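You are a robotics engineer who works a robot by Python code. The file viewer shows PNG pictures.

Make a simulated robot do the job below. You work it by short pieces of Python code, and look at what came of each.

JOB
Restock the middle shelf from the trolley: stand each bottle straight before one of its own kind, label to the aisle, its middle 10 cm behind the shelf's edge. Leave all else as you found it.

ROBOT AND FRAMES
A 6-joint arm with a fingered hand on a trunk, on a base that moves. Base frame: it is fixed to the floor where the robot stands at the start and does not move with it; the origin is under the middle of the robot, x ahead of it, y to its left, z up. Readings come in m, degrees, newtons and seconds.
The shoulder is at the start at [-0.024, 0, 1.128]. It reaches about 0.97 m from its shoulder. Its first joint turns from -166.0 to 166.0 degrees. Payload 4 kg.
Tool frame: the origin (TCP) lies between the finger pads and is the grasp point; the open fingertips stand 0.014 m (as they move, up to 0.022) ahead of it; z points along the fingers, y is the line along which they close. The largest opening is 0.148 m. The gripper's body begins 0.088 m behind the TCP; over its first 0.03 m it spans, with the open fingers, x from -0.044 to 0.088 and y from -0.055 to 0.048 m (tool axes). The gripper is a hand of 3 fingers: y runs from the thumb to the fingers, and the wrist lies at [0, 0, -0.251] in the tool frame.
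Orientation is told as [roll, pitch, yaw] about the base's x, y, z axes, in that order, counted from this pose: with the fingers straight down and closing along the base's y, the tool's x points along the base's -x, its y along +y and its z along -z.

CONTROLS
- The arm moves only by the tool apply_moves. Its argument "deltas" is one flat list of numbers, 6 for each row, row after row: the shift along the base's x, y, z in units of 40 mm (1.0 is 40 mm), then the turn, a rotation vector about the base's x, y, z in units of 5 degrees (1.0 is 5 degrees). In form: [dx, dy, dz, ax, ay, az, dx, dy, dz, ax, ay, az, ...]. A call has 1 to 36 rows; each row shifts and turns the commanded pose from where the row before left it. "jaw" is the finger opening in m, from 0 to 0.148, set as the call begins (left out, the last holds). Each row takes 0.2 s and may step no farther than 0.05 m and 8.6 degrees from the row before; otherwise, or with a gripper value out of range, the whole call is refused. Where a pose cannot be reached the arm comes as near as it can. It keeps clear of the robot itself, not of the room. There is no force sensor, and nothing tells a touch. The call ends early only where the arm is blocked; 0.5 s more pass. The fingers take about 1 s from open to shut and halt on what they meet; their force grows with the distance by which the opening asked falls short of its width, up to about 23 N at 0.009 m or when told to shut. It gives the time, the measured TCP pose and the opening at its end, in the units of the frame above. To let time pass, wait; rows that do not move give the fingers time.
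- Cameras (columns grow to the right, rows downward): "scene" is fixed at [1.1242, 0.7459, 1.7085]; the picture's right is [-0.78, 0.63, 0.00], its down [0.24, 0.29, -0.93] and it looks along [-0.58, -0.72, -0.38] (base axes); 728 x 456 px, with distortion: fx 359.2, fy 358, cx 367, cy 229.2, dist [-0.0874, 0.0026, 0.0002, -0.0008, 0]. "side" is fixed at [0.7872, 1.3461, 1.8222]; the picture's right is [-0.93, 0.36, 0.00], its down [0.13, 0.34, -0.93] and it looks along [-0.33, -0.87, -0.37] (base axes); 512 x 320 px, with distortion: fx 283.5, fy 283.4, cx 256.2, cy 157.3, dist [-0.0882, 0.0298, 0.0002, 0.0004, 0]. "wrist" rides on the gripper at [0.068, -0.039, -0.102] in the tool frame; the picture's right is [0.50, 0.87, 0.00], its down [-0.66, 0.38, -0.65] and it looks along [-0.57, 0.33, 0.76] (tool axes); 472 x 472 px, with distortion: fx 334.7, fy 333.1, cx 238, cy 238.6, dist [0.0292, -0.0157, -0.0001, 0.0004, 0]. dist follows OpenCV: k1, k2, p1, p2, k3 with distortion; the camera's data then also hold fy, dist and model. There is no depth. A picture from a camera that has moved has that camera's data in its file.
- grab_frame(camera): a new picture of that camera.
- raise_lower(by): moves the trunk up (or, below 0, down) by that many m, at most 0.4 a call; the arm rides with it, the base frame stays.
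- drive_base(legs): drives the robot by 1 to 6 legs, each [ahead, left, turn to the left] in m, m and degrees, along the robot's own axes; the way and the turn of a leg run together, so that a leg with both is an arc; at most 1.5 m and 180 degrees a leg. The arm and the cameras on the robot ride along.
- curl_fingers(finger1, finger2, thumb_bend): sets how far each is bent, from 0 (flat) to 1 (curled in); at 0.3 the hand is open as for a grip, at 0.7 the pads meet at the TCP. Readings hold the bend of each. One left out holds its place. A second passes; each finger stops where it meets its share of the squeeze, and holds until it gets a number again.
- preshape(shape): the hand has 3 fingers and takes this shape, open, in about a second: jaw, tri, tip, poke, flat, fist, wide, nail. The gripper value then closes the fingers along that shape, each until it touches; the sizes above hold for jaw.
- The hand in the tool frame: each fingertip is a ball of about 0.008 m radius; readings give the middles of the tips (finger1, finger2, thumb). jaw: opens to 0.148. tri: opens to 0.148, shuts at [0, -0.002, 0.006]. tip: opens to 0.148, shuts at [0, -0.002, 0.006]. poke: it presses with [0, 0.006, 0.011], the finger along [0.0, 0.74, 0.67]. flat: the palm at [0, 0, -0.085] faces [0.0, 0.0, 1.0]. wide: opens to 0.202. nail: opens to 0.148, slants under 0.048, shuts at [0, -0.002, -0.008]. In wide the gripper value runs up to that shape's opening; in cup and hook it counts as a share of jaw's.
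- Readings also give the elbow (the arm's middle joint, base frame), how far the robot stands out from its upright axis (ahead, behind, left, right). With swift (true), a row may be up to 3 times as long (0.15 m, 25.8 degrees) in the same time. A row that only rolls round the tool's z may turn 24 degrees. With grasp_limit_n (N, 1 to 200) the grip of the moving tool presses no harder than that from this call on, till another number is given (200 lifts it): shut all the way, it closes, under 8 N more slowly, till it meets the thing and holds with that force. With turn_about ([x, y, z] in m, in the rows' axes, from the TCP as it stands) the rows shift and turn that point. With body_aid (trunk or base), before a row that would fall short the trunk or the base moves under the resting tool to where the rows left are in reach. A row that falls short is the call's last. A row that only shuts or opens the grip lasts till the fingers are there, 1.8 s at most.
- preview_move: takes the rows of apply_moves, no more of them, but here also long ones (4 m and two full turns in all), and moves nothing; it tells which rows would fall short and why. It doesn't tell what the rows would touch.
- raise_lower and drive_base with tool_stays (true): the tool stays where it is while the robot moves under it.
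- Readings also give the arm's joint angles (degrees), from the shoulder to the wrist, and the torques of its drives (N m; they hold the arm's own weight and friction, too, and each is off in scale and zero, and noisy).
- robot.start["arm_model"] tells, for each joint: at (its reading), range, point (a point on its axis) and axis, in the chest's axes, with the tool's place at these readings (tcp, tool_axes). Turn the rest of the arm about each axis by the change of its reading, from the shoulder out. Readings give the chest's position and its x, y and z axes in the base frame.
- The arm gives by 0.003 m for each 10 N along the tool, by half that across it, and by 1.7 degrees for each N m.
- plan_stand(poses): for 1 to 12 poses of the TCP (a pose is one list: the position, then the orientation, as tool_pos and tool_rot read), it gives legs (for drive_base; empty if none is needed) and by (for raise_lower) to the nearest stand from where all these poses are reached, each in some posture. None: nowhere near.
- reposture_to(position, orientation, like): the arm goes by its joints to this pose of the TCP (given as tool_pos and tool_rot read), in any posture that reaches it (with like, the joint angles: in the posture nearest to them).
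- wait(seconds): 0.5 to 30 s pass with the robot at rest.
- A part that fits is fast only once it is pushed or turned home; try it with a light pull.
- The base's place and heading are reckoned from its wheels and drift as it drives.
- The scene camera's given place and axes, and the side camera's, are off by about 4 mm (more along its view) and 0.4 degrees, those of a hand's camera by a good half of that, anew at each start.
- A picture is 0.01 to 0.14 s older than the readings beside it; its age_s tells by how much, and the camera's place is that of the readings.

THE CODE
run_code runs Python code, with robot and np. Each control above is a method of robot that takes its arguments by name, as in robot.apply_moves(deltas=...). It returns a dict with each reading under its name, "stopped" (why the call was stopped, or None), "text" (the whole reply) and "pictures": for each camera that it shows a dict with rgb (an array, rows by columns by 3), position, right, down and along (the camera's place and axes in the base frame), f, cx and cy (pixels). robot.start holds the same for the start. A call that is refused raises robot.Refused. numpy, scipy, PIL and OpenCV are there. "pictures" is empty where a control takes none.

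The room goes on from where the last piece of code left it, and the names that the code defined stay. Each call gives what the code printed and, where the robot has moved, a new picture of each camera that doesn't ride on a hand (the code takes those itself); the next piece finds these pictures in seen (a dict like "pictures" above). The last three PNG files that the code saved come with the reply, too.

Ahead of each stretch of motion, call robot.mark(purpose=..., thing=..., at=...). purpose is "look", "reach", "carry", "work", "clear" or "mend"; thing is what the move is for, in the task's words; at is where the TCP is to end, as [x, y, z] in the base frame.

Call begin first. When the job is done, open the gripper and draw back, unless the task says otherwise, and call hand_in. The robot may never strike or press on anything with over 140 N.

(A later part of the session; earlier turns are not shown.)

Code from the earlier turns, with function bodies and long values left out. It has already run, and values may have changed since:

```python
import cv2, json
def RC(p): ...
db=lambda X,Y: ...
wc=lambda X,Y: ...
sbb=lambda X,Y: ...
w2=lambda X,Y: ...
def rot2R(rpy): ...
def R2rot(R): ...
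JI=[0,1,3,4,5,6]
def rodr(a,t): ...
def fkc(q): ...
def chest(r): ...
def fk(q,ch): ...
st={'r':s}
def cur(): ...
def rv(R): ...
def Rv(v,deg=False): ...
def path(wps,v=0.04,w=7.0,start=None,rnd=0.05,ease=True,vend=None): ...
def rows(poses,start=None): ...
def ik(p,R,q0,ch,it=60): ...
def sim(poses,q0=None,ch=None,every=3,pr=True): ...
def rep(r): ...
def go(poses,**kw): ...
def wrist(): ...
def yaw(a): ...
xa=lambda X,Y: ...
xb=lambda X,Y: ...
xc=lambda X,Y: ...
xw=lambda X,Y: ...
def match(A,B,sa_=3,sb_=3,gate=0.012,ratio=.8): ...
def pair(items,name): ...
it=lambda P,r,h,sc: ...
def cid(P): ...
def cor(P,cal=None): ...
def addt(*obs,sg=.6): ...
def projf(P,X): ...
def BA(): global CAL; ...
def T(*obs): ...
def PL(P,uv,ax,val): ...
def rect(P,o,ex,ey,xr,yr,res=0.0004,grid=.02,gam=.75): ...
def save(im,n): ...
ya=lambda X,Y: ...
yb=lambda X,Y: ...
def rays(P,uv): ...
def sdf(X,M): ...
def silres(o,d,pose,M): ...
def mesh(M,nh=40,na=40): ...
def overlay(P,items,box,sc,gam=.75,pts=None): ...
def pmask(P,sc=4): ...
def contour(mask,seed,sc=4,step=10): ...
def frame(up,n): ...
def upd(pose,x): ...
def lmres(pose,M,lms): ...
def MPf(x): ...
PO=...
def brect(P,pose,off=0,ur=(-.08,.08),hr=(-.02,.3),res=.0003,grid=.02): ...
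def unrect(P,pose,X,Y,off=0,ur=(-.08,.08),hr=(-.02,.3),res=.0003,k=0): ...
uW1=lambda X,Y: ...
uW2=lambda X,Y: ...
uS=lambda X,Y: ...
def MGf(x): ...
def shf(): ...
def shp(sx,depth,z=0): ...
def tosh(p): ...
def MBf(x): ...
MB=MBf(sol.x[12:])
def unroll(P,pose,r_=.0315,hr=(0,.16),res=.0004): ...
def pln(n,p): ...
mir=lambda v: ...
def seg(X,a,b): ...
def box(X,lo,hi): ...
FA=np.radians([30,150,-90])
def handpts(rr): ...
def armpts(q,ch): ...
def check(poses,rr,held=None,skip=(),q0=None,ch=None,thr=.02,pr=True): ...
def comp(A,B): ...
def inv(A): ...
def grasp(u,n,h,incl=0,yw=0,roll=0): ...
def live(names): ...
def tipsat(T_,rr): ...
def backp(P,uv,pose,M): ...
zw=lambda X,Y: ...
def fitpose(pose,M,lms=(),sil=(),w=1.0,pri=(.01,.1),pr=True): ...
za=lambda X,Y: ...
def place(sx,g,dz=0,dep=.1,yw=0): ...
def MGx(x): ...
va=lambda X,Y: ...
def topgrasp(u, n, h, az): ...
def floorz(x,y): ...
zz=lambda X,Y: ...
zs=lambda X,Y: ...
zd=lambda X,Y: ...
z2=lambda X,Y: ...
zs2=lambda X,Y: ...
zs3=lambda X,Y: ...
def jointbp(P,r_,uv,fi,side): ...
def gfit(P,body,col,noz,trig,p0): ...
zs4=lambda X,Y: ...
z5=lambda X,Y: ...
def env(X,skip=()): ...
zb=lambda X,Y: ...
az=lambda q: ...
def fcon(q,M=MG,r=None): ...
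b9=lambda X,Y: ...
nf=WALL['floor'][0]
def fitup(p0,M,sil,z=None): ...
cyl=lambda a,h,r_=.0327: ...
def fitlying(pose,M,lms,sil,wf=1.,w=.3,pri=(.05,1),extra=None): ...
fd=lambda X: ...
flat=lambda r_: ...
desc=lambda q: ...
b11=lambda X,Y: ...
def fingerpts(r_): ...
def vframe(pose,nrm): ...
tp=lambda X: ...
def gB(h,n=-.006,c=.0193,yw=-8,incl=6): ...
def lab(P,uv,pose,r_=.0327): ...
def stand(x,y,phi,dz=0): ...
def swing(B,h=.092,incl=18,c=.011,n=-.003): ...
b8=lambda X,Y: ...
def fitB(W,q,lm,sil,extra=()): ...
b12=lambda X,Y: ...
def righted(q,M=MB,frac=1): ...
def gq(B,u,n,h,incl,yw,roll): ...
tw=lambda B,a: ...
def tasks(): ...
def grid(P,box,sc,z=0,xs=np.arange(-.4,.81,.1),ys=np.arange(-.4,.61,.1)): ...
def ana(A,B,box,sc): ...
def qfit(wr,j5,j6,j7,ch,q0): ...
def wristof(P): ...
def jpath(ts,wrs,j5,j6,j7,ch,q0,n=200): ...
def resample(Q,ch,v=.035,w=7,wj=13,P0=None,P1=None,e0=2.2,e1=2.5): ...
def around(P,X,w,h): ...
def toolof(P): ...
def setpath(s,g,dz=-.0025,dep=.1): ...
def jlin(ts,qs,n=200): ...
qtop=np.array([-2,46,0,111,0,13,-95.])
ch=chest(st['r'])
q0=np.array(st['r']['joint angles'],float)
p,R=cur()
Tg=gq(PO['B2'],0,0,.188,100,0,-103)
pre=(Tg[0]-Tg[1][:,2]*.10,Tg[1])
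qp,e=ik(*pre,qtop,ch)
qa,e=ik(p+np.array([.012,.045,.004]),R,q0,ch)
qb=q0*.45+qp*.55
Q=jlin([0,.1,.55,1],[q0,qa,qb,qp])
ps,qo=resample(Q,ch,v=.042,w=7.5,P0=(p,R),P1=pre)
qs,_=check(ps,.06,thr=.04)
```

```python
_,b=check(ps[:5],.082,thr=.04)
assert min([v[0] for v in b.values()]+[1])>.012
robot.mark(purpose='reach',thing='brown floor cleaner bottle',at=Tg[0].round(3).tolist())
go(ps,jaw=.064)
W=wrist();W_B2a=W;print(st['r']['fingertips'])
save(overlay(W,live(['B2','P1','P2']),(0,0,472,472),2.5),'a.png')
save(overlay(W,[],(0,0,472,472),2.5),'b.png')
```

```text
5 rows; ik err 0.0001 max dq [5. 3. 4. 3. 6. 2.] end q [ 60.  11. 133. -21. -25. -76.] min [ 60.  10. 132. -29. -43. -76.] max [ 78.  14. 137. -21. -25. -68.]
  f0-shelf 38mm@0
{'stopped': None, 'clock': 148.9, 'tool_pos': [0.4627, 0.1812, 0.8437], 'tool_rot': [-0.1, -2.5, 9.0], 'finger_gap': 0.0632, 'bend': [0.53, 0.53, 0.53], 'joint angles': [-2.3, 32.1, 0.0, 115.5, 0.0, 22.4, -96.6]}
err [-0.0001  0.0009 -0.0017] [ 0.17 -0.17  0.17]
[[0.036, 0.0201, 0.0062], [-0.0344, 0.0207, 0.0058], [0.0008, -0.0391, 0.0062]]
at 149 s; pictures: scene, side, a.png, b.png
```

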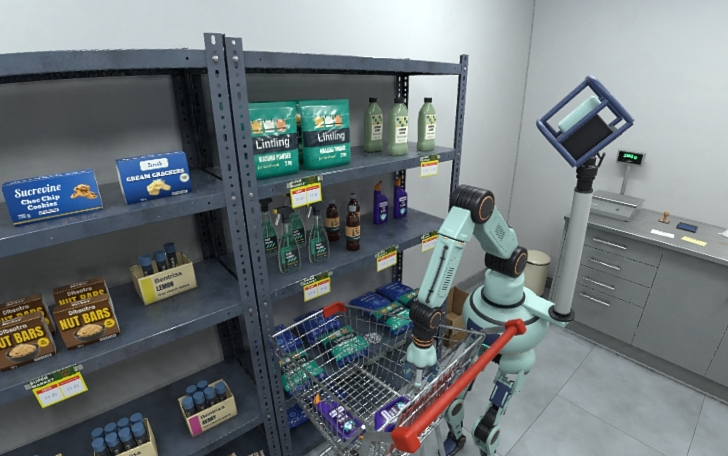

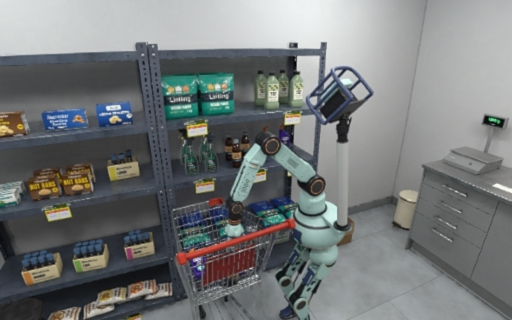

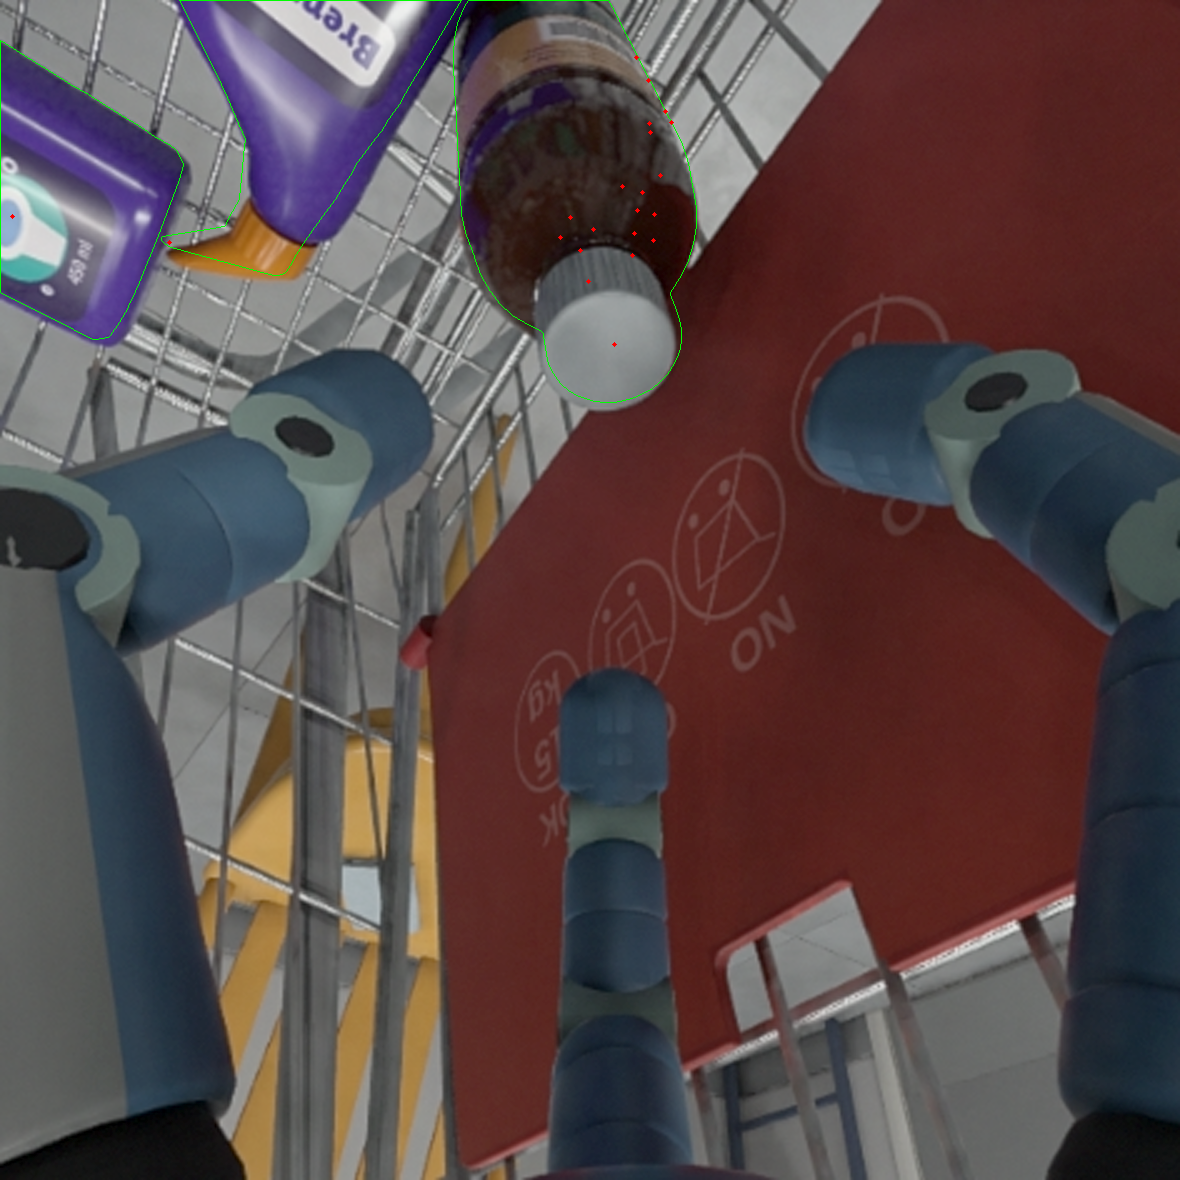

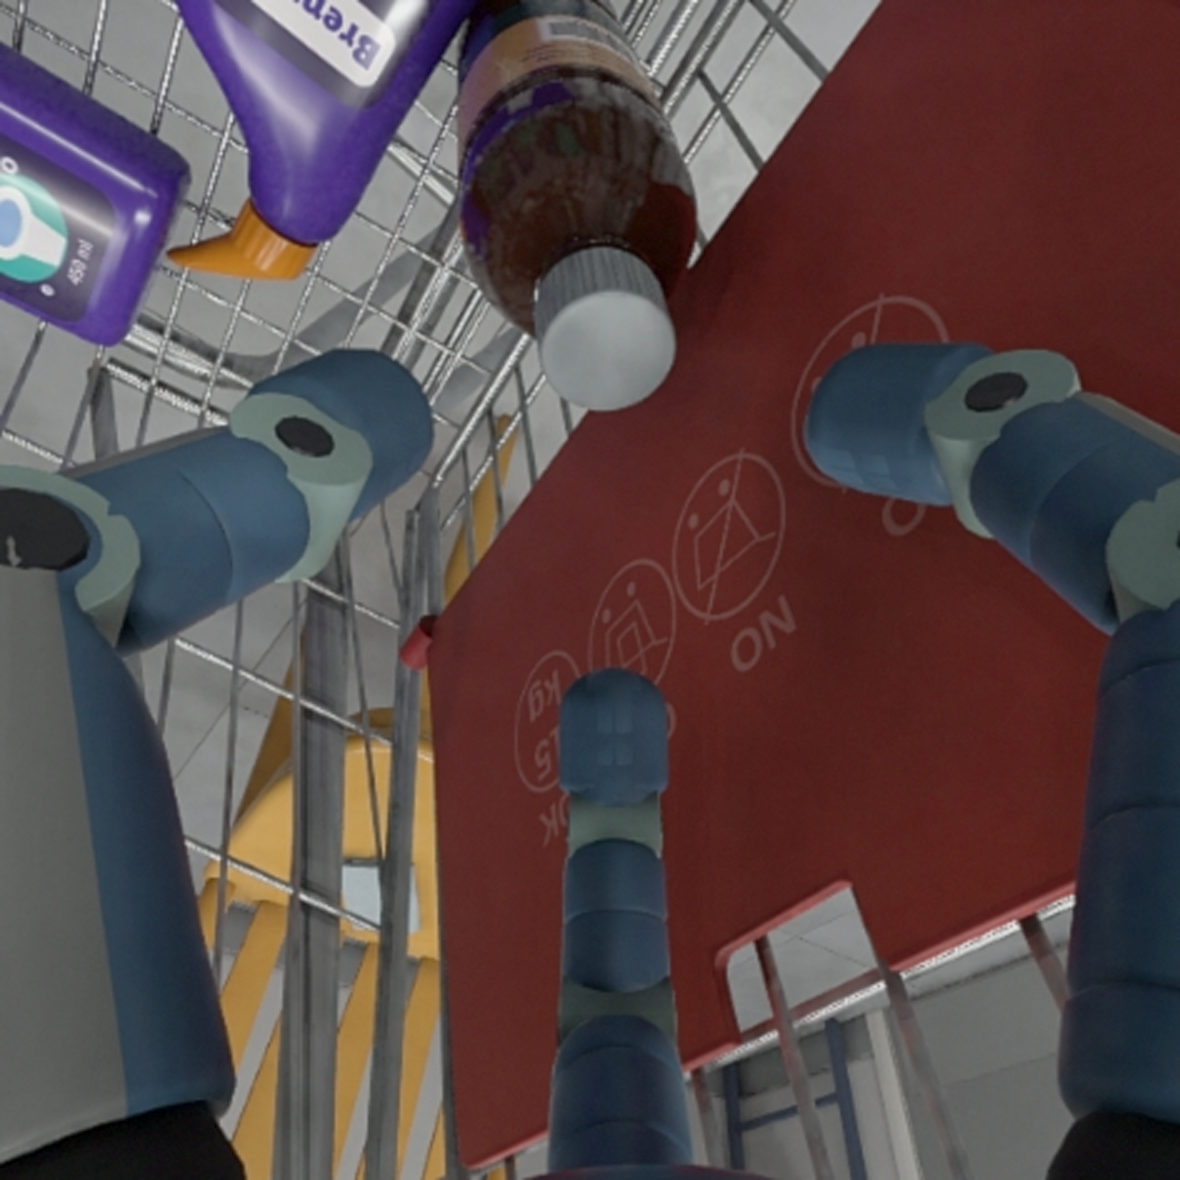

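```python
q=fitB(W,PO['B2'],{'top':(607,350)},[(459,120),(460,190),(472,255),(500,305),(696,215),(688,165),(660,95),(630,40),(537,300),(540,360),(605,409),(675,345),(668,300)])
print(az(q))
a=unroll(W,q);save(cv2.resize(a,None,fx=1.6,fy=1.6),'a.png')
for k in('bcT','bcB','R','heat'):L=MB['L'][k];print(k,np.degrees(np.arctan2(L[0],-L[1])).round(1),round(L[2],4))
save(overlay(W,[(q,MB)],(160,0,300,180),6),'b.png')
```

```text
shift [-0.  0.  0.] turn [-0. -0. -0.] rms 2.07
base [0.4702 0.149  0.5602] up [-0.012  0.166  0.986] u [-0.997  0.075 -0.025] n [ 0.078  0.983 -0.164]
85.4
bcT 85.5 0.1021
bcB 84.9 0.0799
R 72.0 0.1169
heat 71.6 0.1073
at 149 s; pictures: a.png, b.png
```

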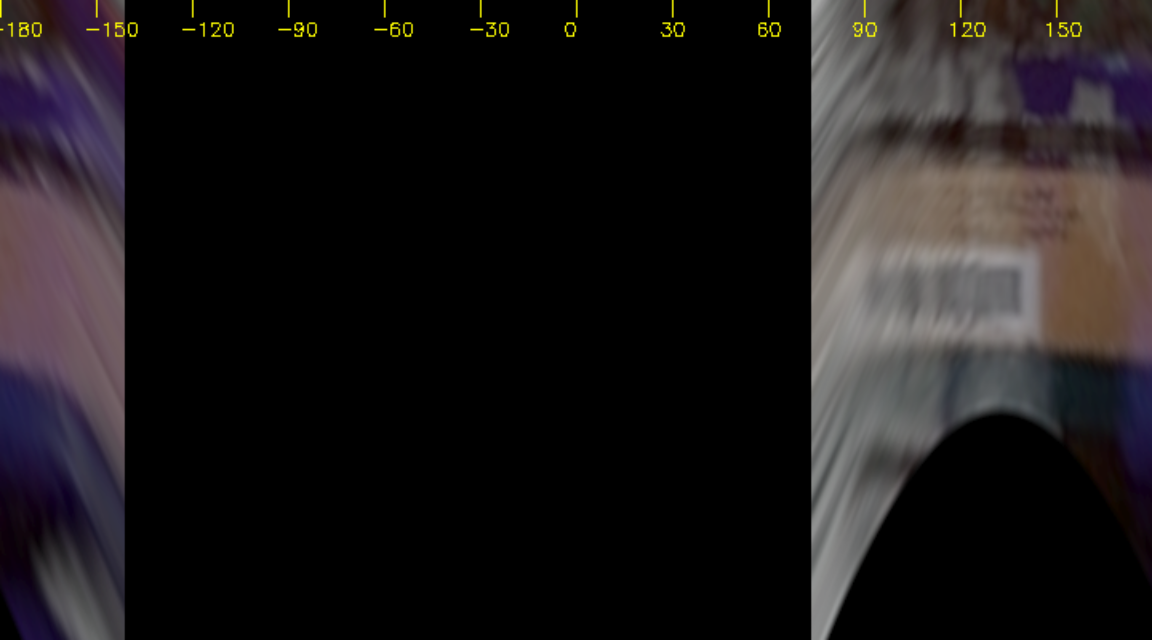

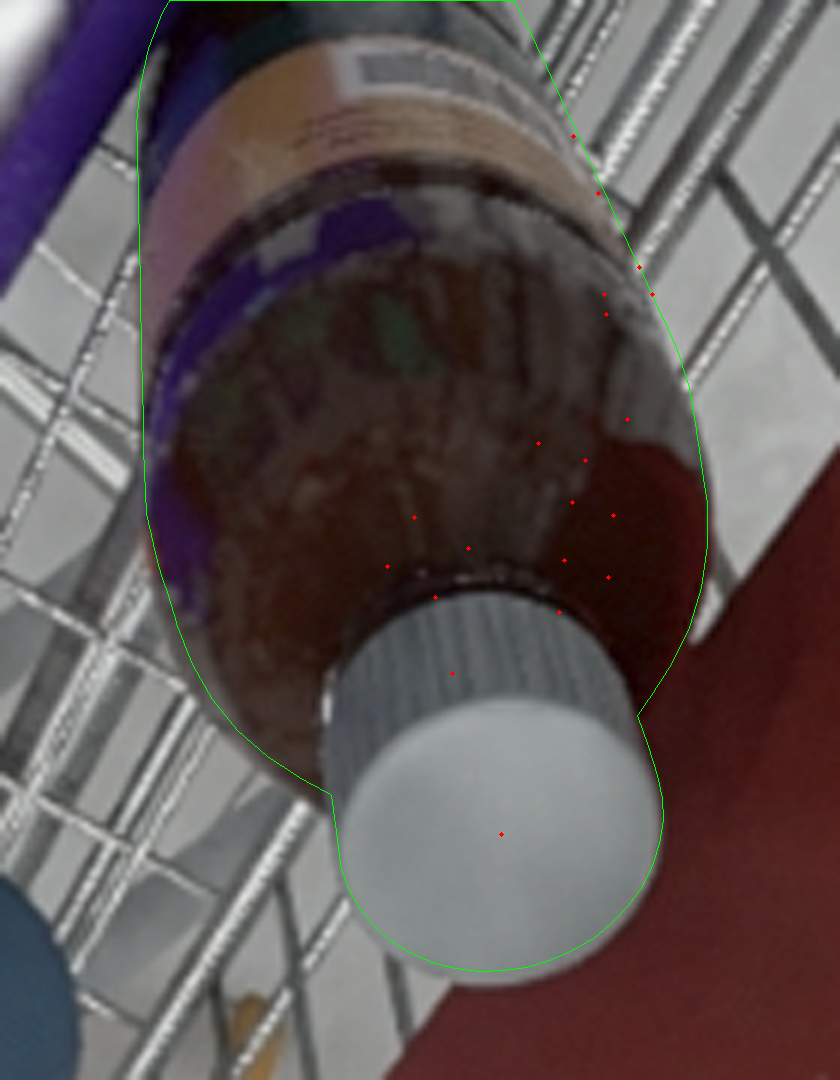

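```python
PO['B2']=q
Tg=gq(PO['B2'],0,0.0005,.190,99,0,-103)
Tg=(Tg[0]-np.array([0,.0009,-.0017])*0,Tg[1])
ps=path([Tg],v=.03,vend=4)
_,b=check(ps,.038,thr=.02)
go(ps,jaw=.058)
rep(robot.curl_fingers(finger1=.8,finger2=.8,thumb_bend=.8));print(st['r']['fingertips'])
W=wrist();save(overlay(W,live(['B2']),(0,0,472,472),2.5),'a.png')
```

```text
6 rows; ik err 0.0000 max dq [0. 4. 1. 1. 2. 1.] end q [ -3.  46. 110.  -4.  15. -92.] min [ -3.  34. 110.  -4.  15. -96.] max [ -2.  46. 115.  -1.  21. -92.]
  f1-rear 9mm@5; f0-rear 12mm@5; f1-B2 12mm@3; f2-B2 14mm@5; f0-B2 14mm@3; palm-rear 14mm@5
{'stopped': None, 'clock': 150.6, 'tool_pos': [0.4676, 0.1799, 0.7483], 'tool_rot': [-0.8, -1.1, 8.6], 'finger_gap': 0.057, 'bend': [0.54, 0.55, 0.55], 'joint angles': [-2.6, 46.2, 0.0, 109.9, -3.7, 15.3, -92.3]}
err [-0.0003 -0.001   0.0009] [-0.07  0.2  -0.08]
{'stopped': None, 'clock': 151.8, 'tool_pos': [0.4685, 0.1791, 0.7486], 'tool_rot': [-1.0, -1.1, 8.6], 'finger_gap': 0.017, 'bend': [0.63, 0.63, 0.67], 'joint angles': [-2.7, 46.0, 0.0, 110.0, -5.2, 15.4, -90.8]}
[[0.018, 0.0121, 0.0036], [-0.0184, 0.0133, 0.0044], [0.0003, -0.0135, 0.0072]]
at 152 s; pictures: scene, side, a.png
```

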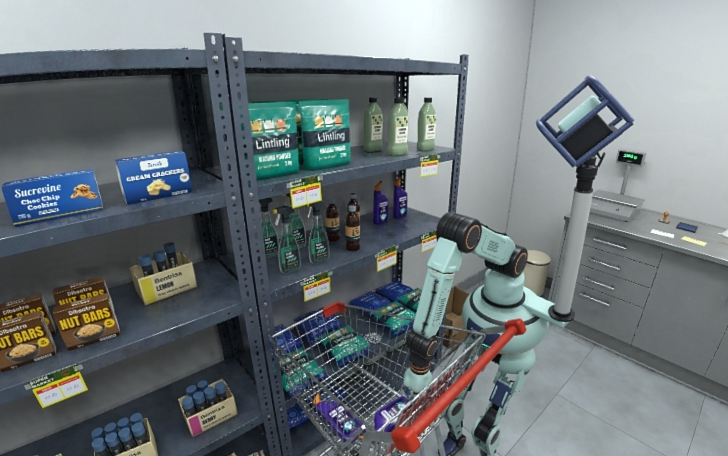

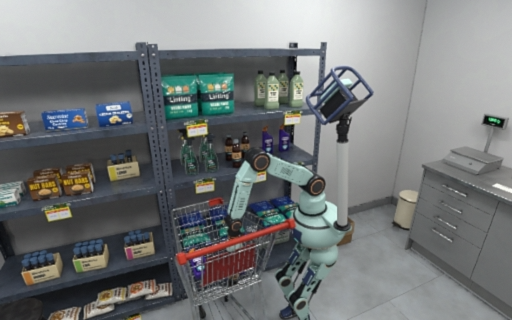

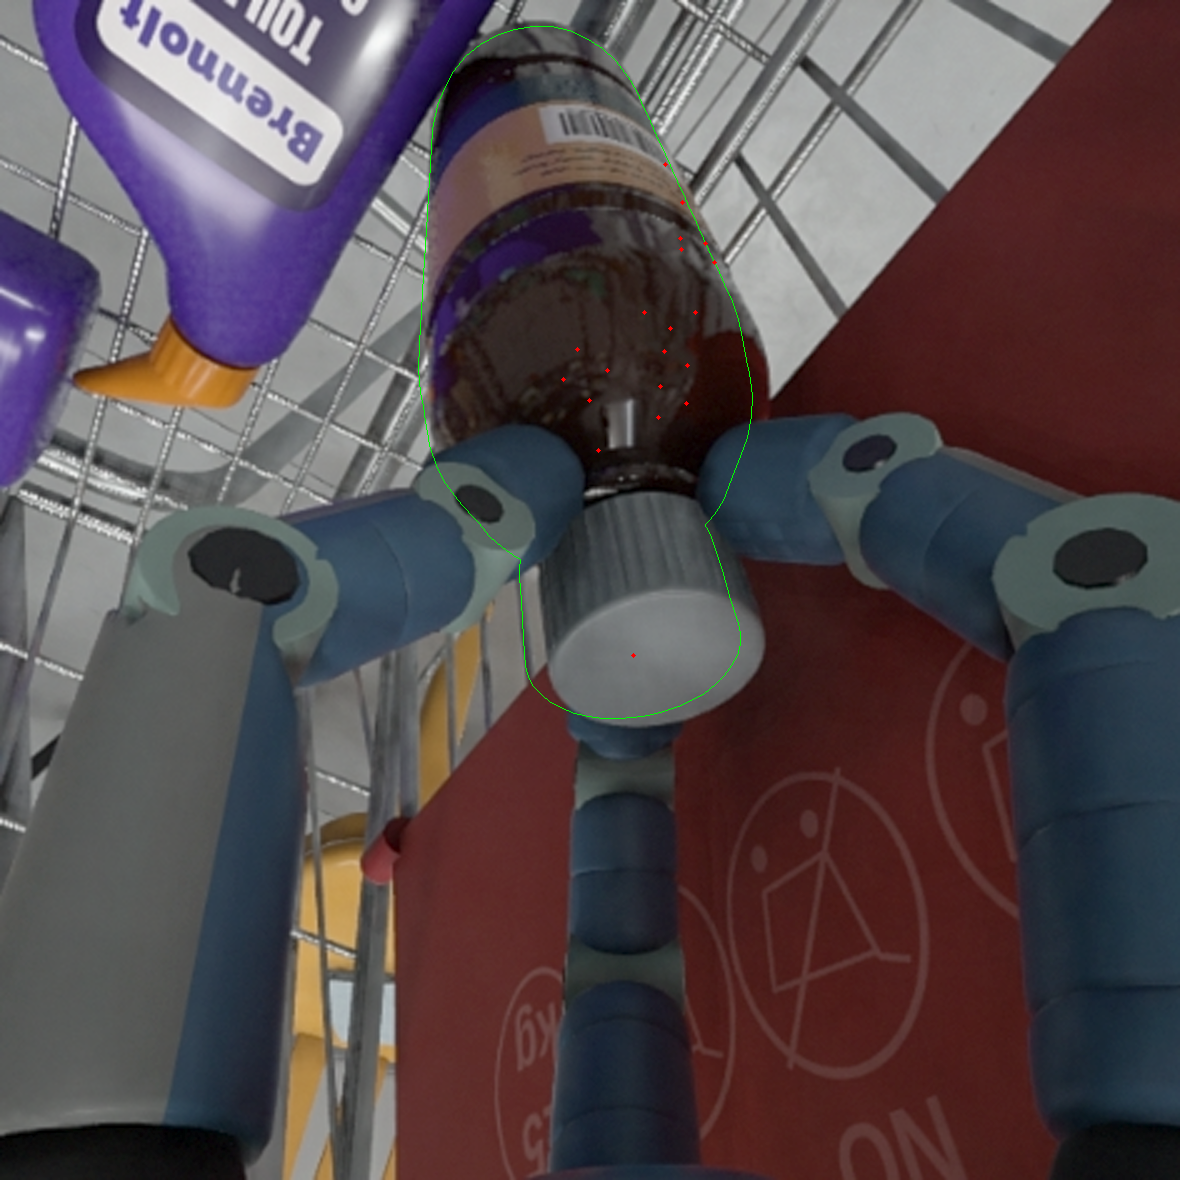

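```python
p,R=cur();PO['B2']=fitB(W,PO['B2'],{'top':(657,657)},[(433,120),(428,250),(428,400),(770,390),(745,310),(680,175),(630,70),(541,580),(552,680),(640,726),(764,640),(750,580)])
gt=comp(inv(PO['B2']),cur())
B=PO['B2'];Qx=Rv([6,0,0],True)
L1=comp((B[0]+[0,.001,.03],Rv([3,0,0],True)@B[1]),gt);L2=comp((B[0]+[0,.0,.085],Qx@B[1]),gt)
ps=path([L1,L2],v=.025,rnd=.02)
_,b=check(ps,.02,held=('B2',inv(gt)),thr=.02)
Bs=stand(.49,-.16,105)
robot.mark(purpose='carry',thing='brown floor cleaner bottle',at=comp(Bs,gt)[0].round(3).tolist())
go(ps);print(st['r']['fingertips'])
W=wrist();qh=comp(cur(),inv(gt));save(overlay(W,[(qh,MB)],(0,0,472,472),2.5),'a.png')
```

```text
shift [-0. -0.  0.] turn [ 0. -0.  0.] rms 0.40
base [0.4687 0.1478 0.562 ] up [-0.017  0.183  0.983] u [-0.997  0.074 -0.031] n [ 0.079  0.98  -0.181]
6 rows; ik err 0.0000 max dq [1. 3. 1. 6. 2. 7.] end q [   3.   34.  113.   14.   25. -114.] min [  -2.   34.  110.   -1.   16. -114.] max [  3.  45. 113.  14.  25. -96.]
  held-rear -4mm@0; held-P1 1mm@1; held-floor 13mm@0
{'stopped': None, 'clock': 153.4, 'tool_pos': [0.4675, 0.1606, 0.8357], 'tool_rot': [5.3, -2.2, 8.4], 'finger_gap': 0.0164, 'bend': [0.64, 0.63, 0.68], 'joint angles': [3.1, 34.1, 0.0, 113.4, 14.7, 24.6, -114.6]}
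err [-0.001   0.0012 -0.0001] [ 0.39 -0.15 -0.03]
[[0.0185, 0.0116, 0.004], [-0.0184, 0.0133, 0.0044], [0.0003, -0.0135, 0.0072]]
at 153 s; pictures: scene, side, a.png
```

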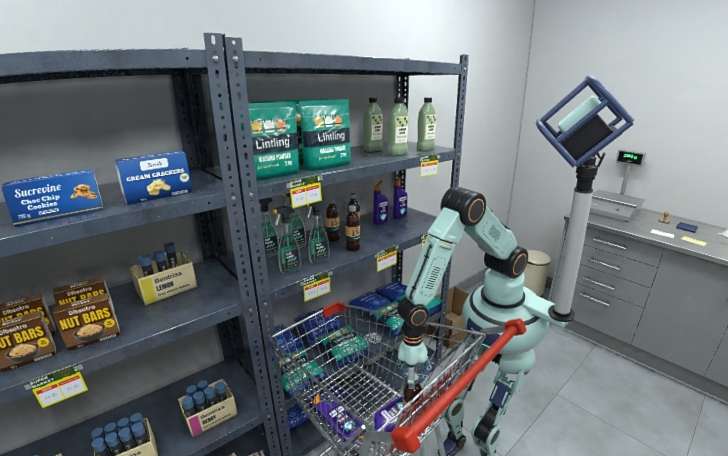

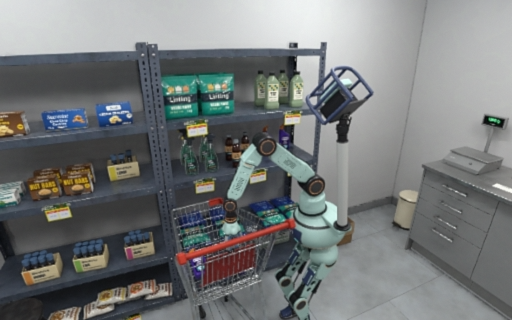

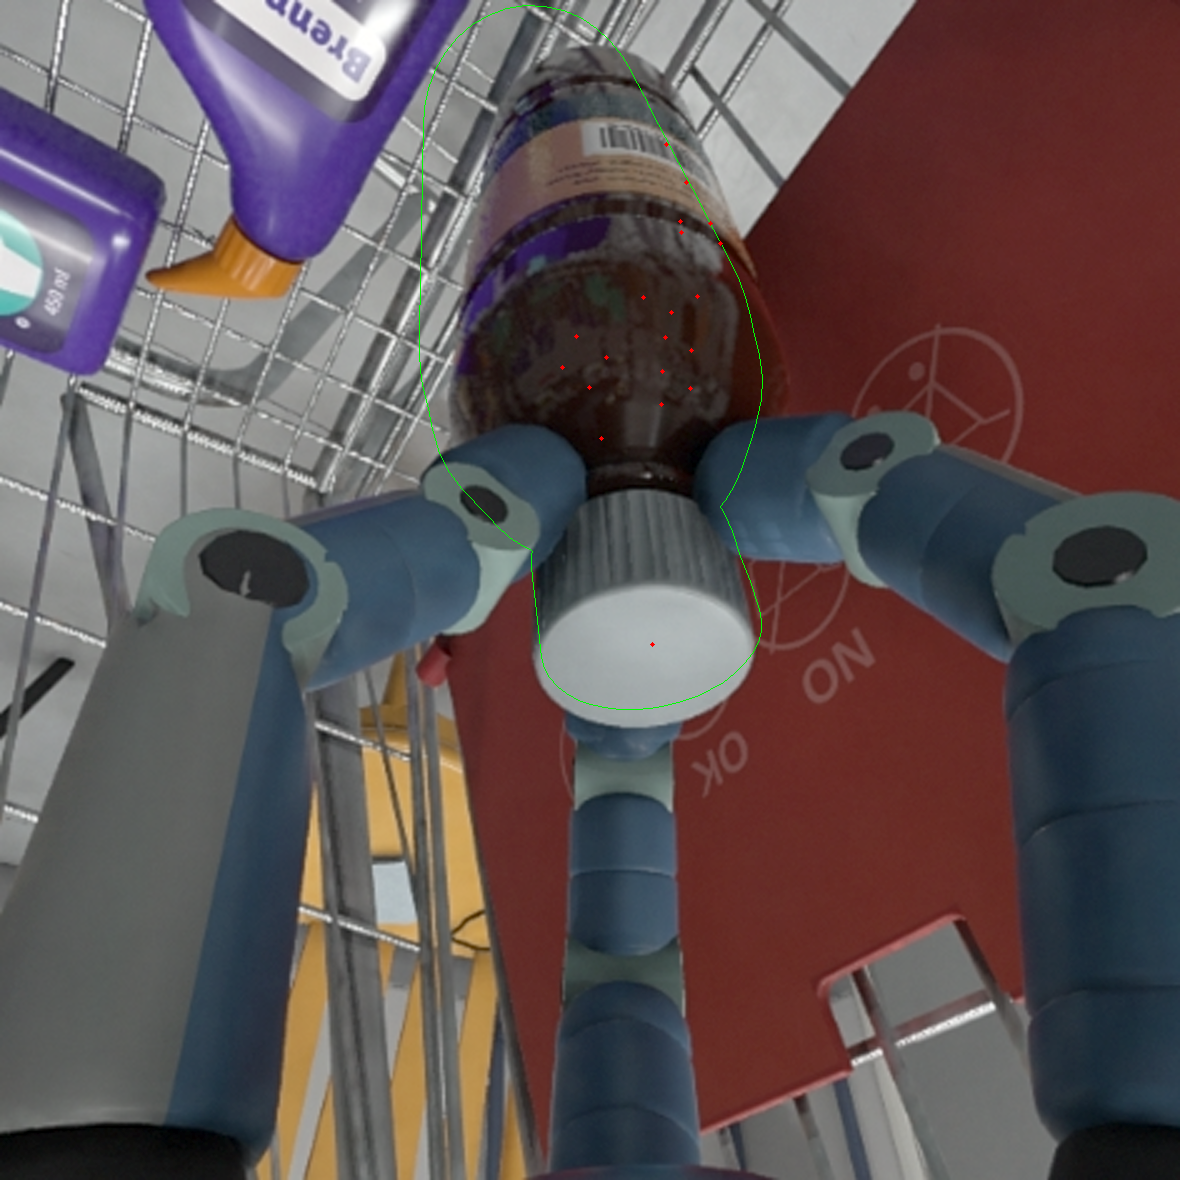

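```python
MB['L']['bcTr']=cyl(145,.1021);MB['L']['bcBr']=cyl(145,.0799)
qh=fitB(W,qh,{'top':(645,656),'bcTr':(583,157),'bcBr':(584,122)},[(492,130),(470,235),(455,340),(450,400),(788,380),(770,310),(735,220),(680,100),(600,45),(540,600),(535,660),(640,726),(755,650),(740,570)])
print(az(qh));gt=comp(inv(qh),cur());print(gt[0], gt[1].round(3))
save(overlay(W,[(qh,MB)]+live(['P1','P2']),(0,0,472,472),2.5),'a.png')
W_B2c=W
```

```text
shift [-0.  0.  0.] turn [ 0. -0.  0.] rms 0.44
base [0.4648 0.17   0.6489] up [-0.002 -0.029  1.   ] u [-0.991  0.136  0.002] n [0.136 0.99  0.029]
82.2
[-0.0035  0.0035  0.187 ] [[ 0.959  0.281 -0.013]
 [ 0.28  -0.957 -0.07 ]
 [-0.033  0.064 -0.997]]
at 153 s; pictures: a.png
```

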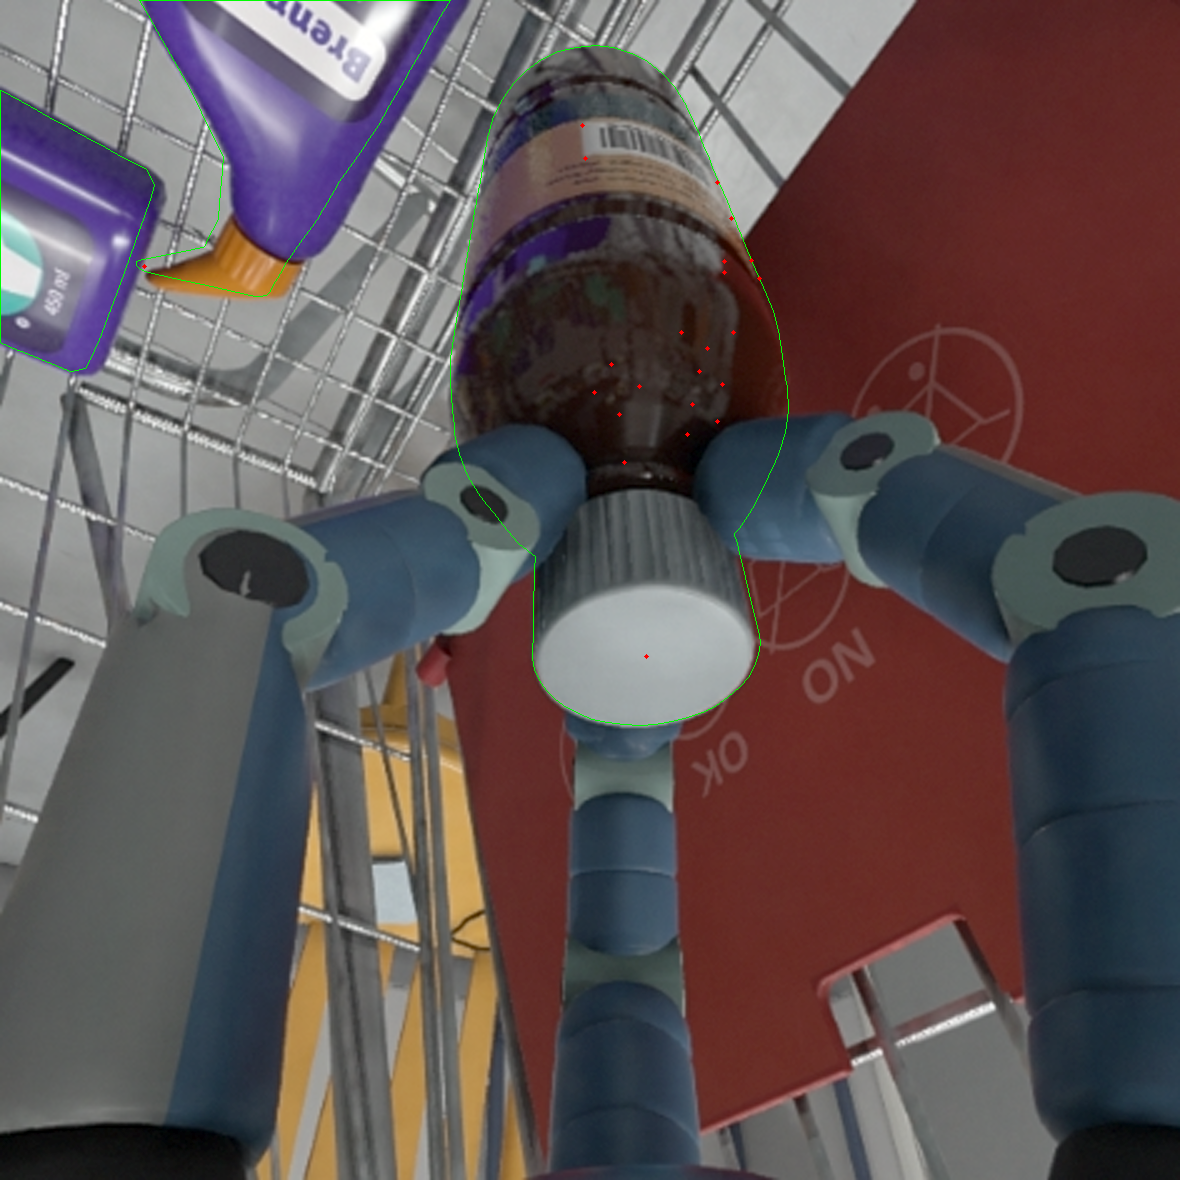

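```python
Bs=stand(.49,-.16,106);Ts=comp(Bs,gt);p,R=cur()
Tv=(Bs[0]+[0,.003,.187+.012],Ts[1])
mid=(np.array([.485,-.10,.835]),Rv(rv(Ts[1]@R.T)*.85)@R)
Te=(Ts[0]-[0,0,.002],Ts[1])
ps=path([mid,(Tv[0]+[0,0,.012],Tv[1])],v=.03,rnd=.04,vend=4)
ps+=path([Tv,Te],start=ps[-1],v=.009,rnd=.004,ease=False)
_,b=check(ps,.02,held=('B2',inv(gt)),thr=.03)
for a in ps:print(a[0].round(3),end='')
```

```text
18 rows; ik err 0.0000 max dq [3. 3. 3. 1. 1. 4.] end q [  31.   53.   87.    4.   33. -156.] min [   5.   34.   86.    4.   25. -157.] max [  32.   53.  113.   14.   36. -117.]
  held-floor -4mm@17; held-rear 9mm@0
[0.468 0.148 0.836][0.47  0.123 0.836][0.472 0.096 0.836][0.474 0.068 0.835][0.476 0.041 0.835][0.477 0.013 0.835][ 0.479 -0.014  0.835][ 0.481 -0.042  0.835][ 0.483 -0.069  0.835][ 0.485 -0.097  0.83 ][ 0.487 -0.122  0.82 ][ 0.488 -0.14   0.809][ 0.489 -0.151  0.802][ 0.49  -0.157  0.798][ 0.49  -0.157  0.79 ][ 0.49  -0.154  0.783][ 0.491 -0.148  0.777][ 0.492 -0.142  0.771]
at 153 s; pictures: none, as the robot has not moved
```

```python
tq0=np.array(st['r']['joint torques']) if 'joint torques' in st['r'] else None
print([k for k in st['r'] if k not in('pictures','text')])
Te=(Ts[0]-[0,0,.001],Ts[1])
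ps=path([mid,(Tv[0]+[0,0,.012],Tv[1])],v=.03,rnd=.04,vend=4)
ps+=path([Tv,Te],start=ps[-1],v=.009,rnd=.004,ease=False)
go(ps);print(st['r']['fingertips']);print({k:v for k,v in st['r'].items() if 'torq' in k})
W=wrist();qh=comp(cur(),inv(gt));save(overlay(W,[(qh,MB)],(0,0,472,472),2.5),'a.png')
```

```text
['stopped', 'clock', 'tool_pos', 'tool_rot', 'finger_gap', 'shape', 'bend', 'fingertips', 'joint angles', 'joint torques', 'elbow', "joints allow a turn about the tool's z of", 'trunk travel left (down, up)', 'robot x, y, heading', 'stands out', 'chest position', 'chest axes']
{'stopped': None, 'clock': 157.6, 'tool_pos': [0.4932, -0.1423, 0.7738], 'tool_rot': [-2.2, 1.0, 32.5], 'finger_gap': 0.0151, 'bend': [0.64, 0.63, 0.68], 'joint angles': [30.6, 52.5, 0.0, 86.7, 3.4, 32.9, -155.5]}
err [ 0.0011 -0.0004  0.0015] [-0.2  -0.03  0.14]
[[0.0167, 0.0112, 0.0026], [-0.0176, 0.0119, 0.0047], [0.0, -0.0136, 0.0071]]
{'joint torques': [0.85, -21.09, -0.51, -3.5, -0.02, 0.35, 0.1]}
at 158 s; pictures: scene, side, a.png
```

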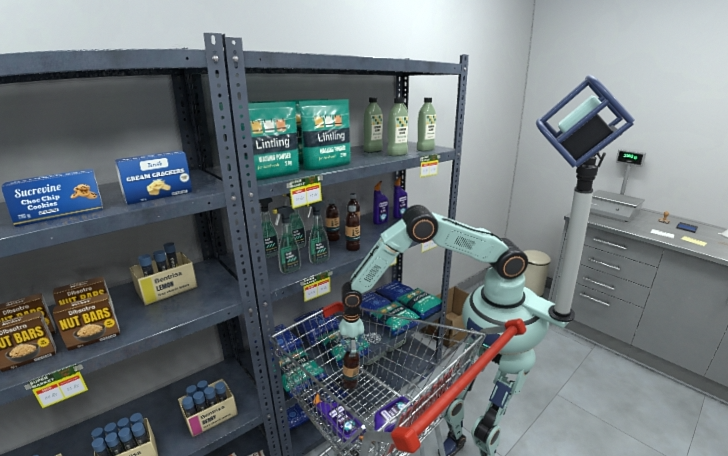

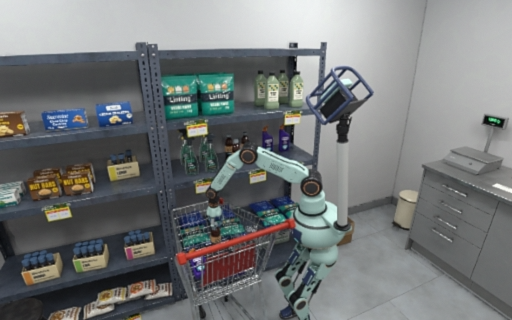

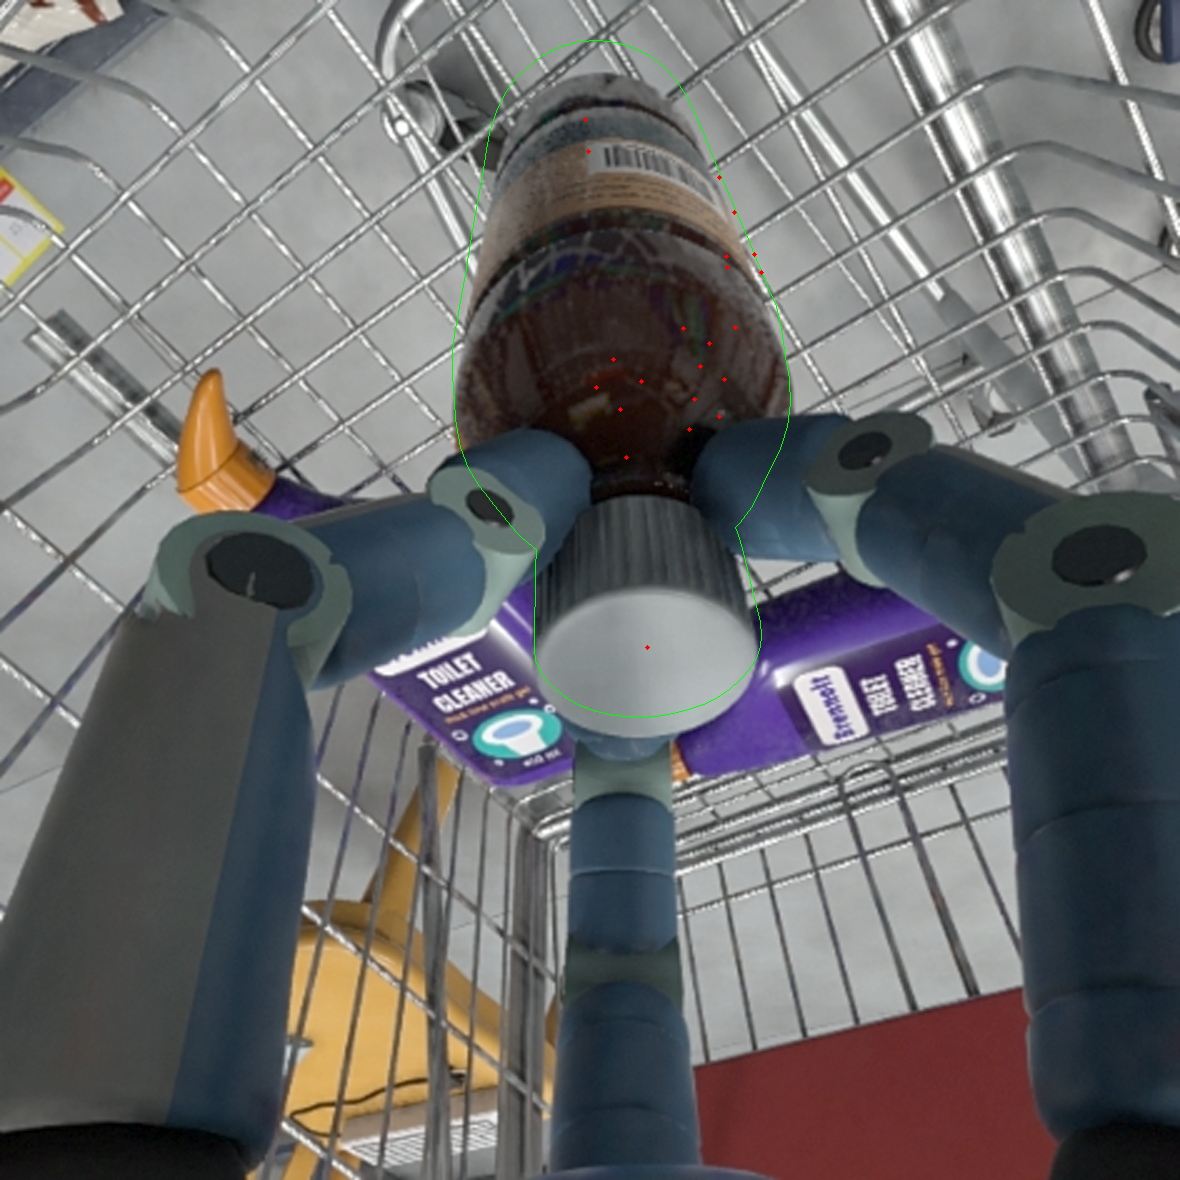

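```python
qh=fitB(W,qh,{'top':(645,665),'bcTr':(587,174),'bcBr':(589,144)},[(500,160),(477,255),(458,350),(455,410),(790,385),(772,315),(738,230),(690,125),(605,73),(540,600),(534,670),(640,738),(757,660),(742,580)])
print(az(qh),nf,'angle to floor normal',np.degrees(np.arccos(qh[1][:,2]@nf)))
V=mesh(MB,20,32).reshape(-1,3)@qh[1].T+qh[0];print('lowest over floor',fd(V).min(), fd(qh[0]))
S1=seen['scene'];save(overlay(S1,[(qh,MB)],around(S1,qh[0]+[0,0,.1],45,45),10),'b.png')
save(overlay(W,[(qh,MB)]+live(['P1','P2']),(0,0,472,472),2.5),'a.png')
```

```text
shift [-0. -0. -0.] turn [-0. -0.  0.] rms 0.36
base [ 0.4928 -0.1533  0.5899] up [-0.018  0.076  0.997] u [-0.955 -0.296  0.006] n [-0.296  0.952 -0.078]
107.3 [-0.0119  0.1093  0.9939] angle to floor normal 1.9381545767554234
lowest over floor 0.002544965316317628 0.003488791448105224
at 158 s; pictures: b.png, a.png
```

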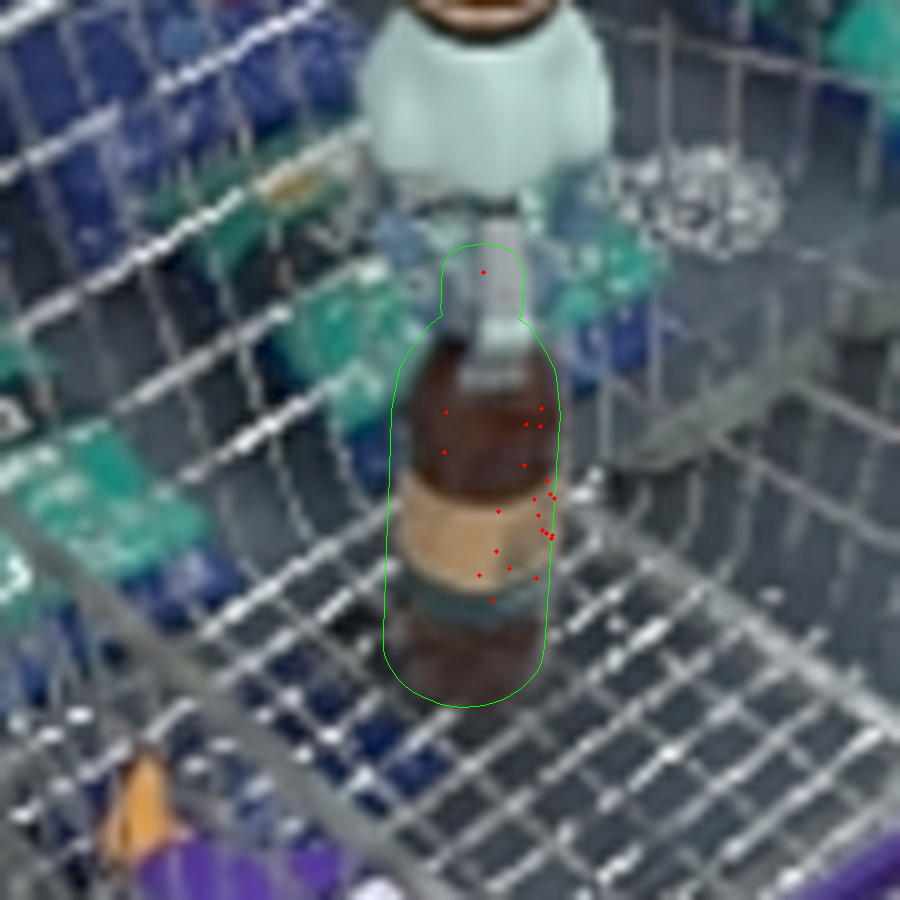

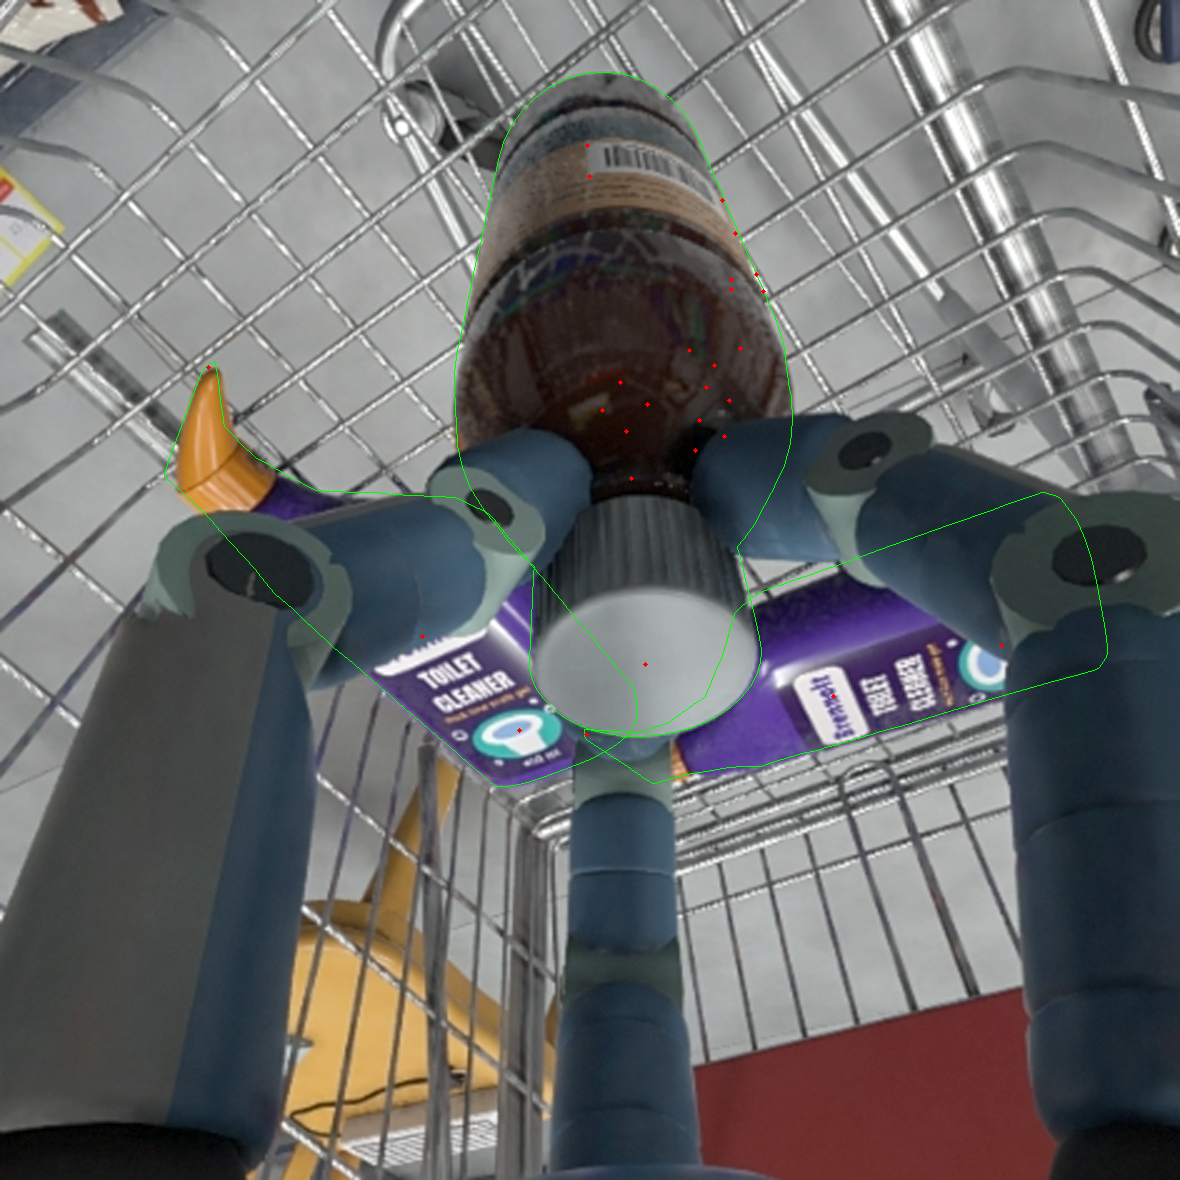

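```python
B=stand(.4928,-.1533,107.3,.002);PO['B2']=B;yw=93-107.3
p,R=cur()
Tpre=gq(B,-.014,.028,.150,34,yw,0);Tw=gq(B,-.014,-.028,.089,18,yw,0)
d=rv(Tpre[1]@R.T);print(np.degrees(np.linalg.norm(d)))
def mixp(f,off):
    return (B[0]+B[1]@Rv([0,0,yw],True)@np.array(off),Rv(d*f)@R)
wps=[mixp(.33,[-.002,-.003,.192]),mixp(.66,[-.007,-.013,.178]),Tpre]
ps=[(p,R)]*2+path(wps,v=.03,w=7.8,rnd=.1)
qs,b=check(ps[2:],.082,thr=.03);_=sim(ps,every=2)
_=check(path([Tw],start=Tpre,v=.02),.082,q0=qs[-1],thr=.03)
```

```text
128.25711208362634
18 rows; ik err 0.0001 max dq [ 2.  3.  4. 69.  7. 77.] end q [  5.  69.  91. -91.  61.  76.] min [   5.   47.   89. -138.    3. -153.] max [ 31.  69. 112.   4.  61.  76.]
  cam-near 23mm@7; f0-B2 29mm@9
0 [ 0.493 -0.142  0.774] [  31.   53.   87.    3.   33. -156.] dq 0 err 0.0000 elb [ 0.3  -0.    1.29] wr [ 0.49 -0.13  1.02]
2 [ 0.493 -0.141  0.774] [  31.   52.   89.    4.   30. -153.] dq 3 err 0.0000 elb [ 0.3  -0.    1.29] wr [ 0.48 -0.13  1.02]
4 [ 0.493 -0.137  0.776] [  30.   49.   98.    3.   16. -139.] dq 8 err 0.0000 elb [0.3  0.01 1.31] wr [ 0.46 -0.1   1.02]
6 [ 0.493 -0.132  0.777] [ 28.  47. 105. -58.   3. -63.] dq 61 err 0.0000 elb [0.3  0.02 1.32] wr [ 0.43 -0.07  1.01]
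8 [ 0.493 -0.128  0.776] [  25.   47.  110. -137.   14.   31.] dq 18 err 0.0000 elb [0.31 0.03 1.32] wr [ 0.42 -0.03  1.  ]
10 [ 0.495 -0.125  0.771] [  21.   49.  112. -135.   26.   46.] dq 7 err 0.0000 elb [0.32 0.05 1.3 ] wr [0.41 0.   0.97]
12 [ 0.497 -0.121  0.765] [  16.   53.  112. -127.   37.   57.] dq 5 err 0.0000 elb [0.34 0.07 1.28] wr [0.42 0.03 0.94]
14 [ 0.499 -0.117  0.756] [  12.   58.  108. -116.   46.   65.] dq 6 err 0.0000 elb [0.35 0.09 1.25] wr [0.43 0.07 0.91]
16 [ 0.501 -0.113  0.746] [   8.   63.  101. -104.   53.   71.] dq 6 err 0.0000 elb [0.37 0.11 1.22] wr [0.46 0.09 0.88]
18 [ 0.503 -0.109  0.737] [  6.  68.  93. -94.  59.  75.] dq 5 err 0.0000 elb [0.38 0.12 1.19] wr [0.48 0.11 0.86]
19 [ 0.504 -0.108  0.735] [  5.  69.  91. -91.  61.  76.] dq 2 err 0.0000 elb [0.38 0.13 1.18] wr [0.49 0.11 0.85]
6 rows; ik err 0.0001 max dq [1. 4. 5. 2. 3. 1.] end q [  9.  88.  69. -98.  74.  75.] min [  6.  71.  69. -98.  62.  75.] max [  9.  88.  89. -92.  74.  77.]
  f1-B2 6mm@5; f2-B2 10mm@5; f0-floor 10mm@5; palm-B2 13mm@5; f0-B2 13mm@5
at 158 s; pictures: none, as the robot has not moved
```

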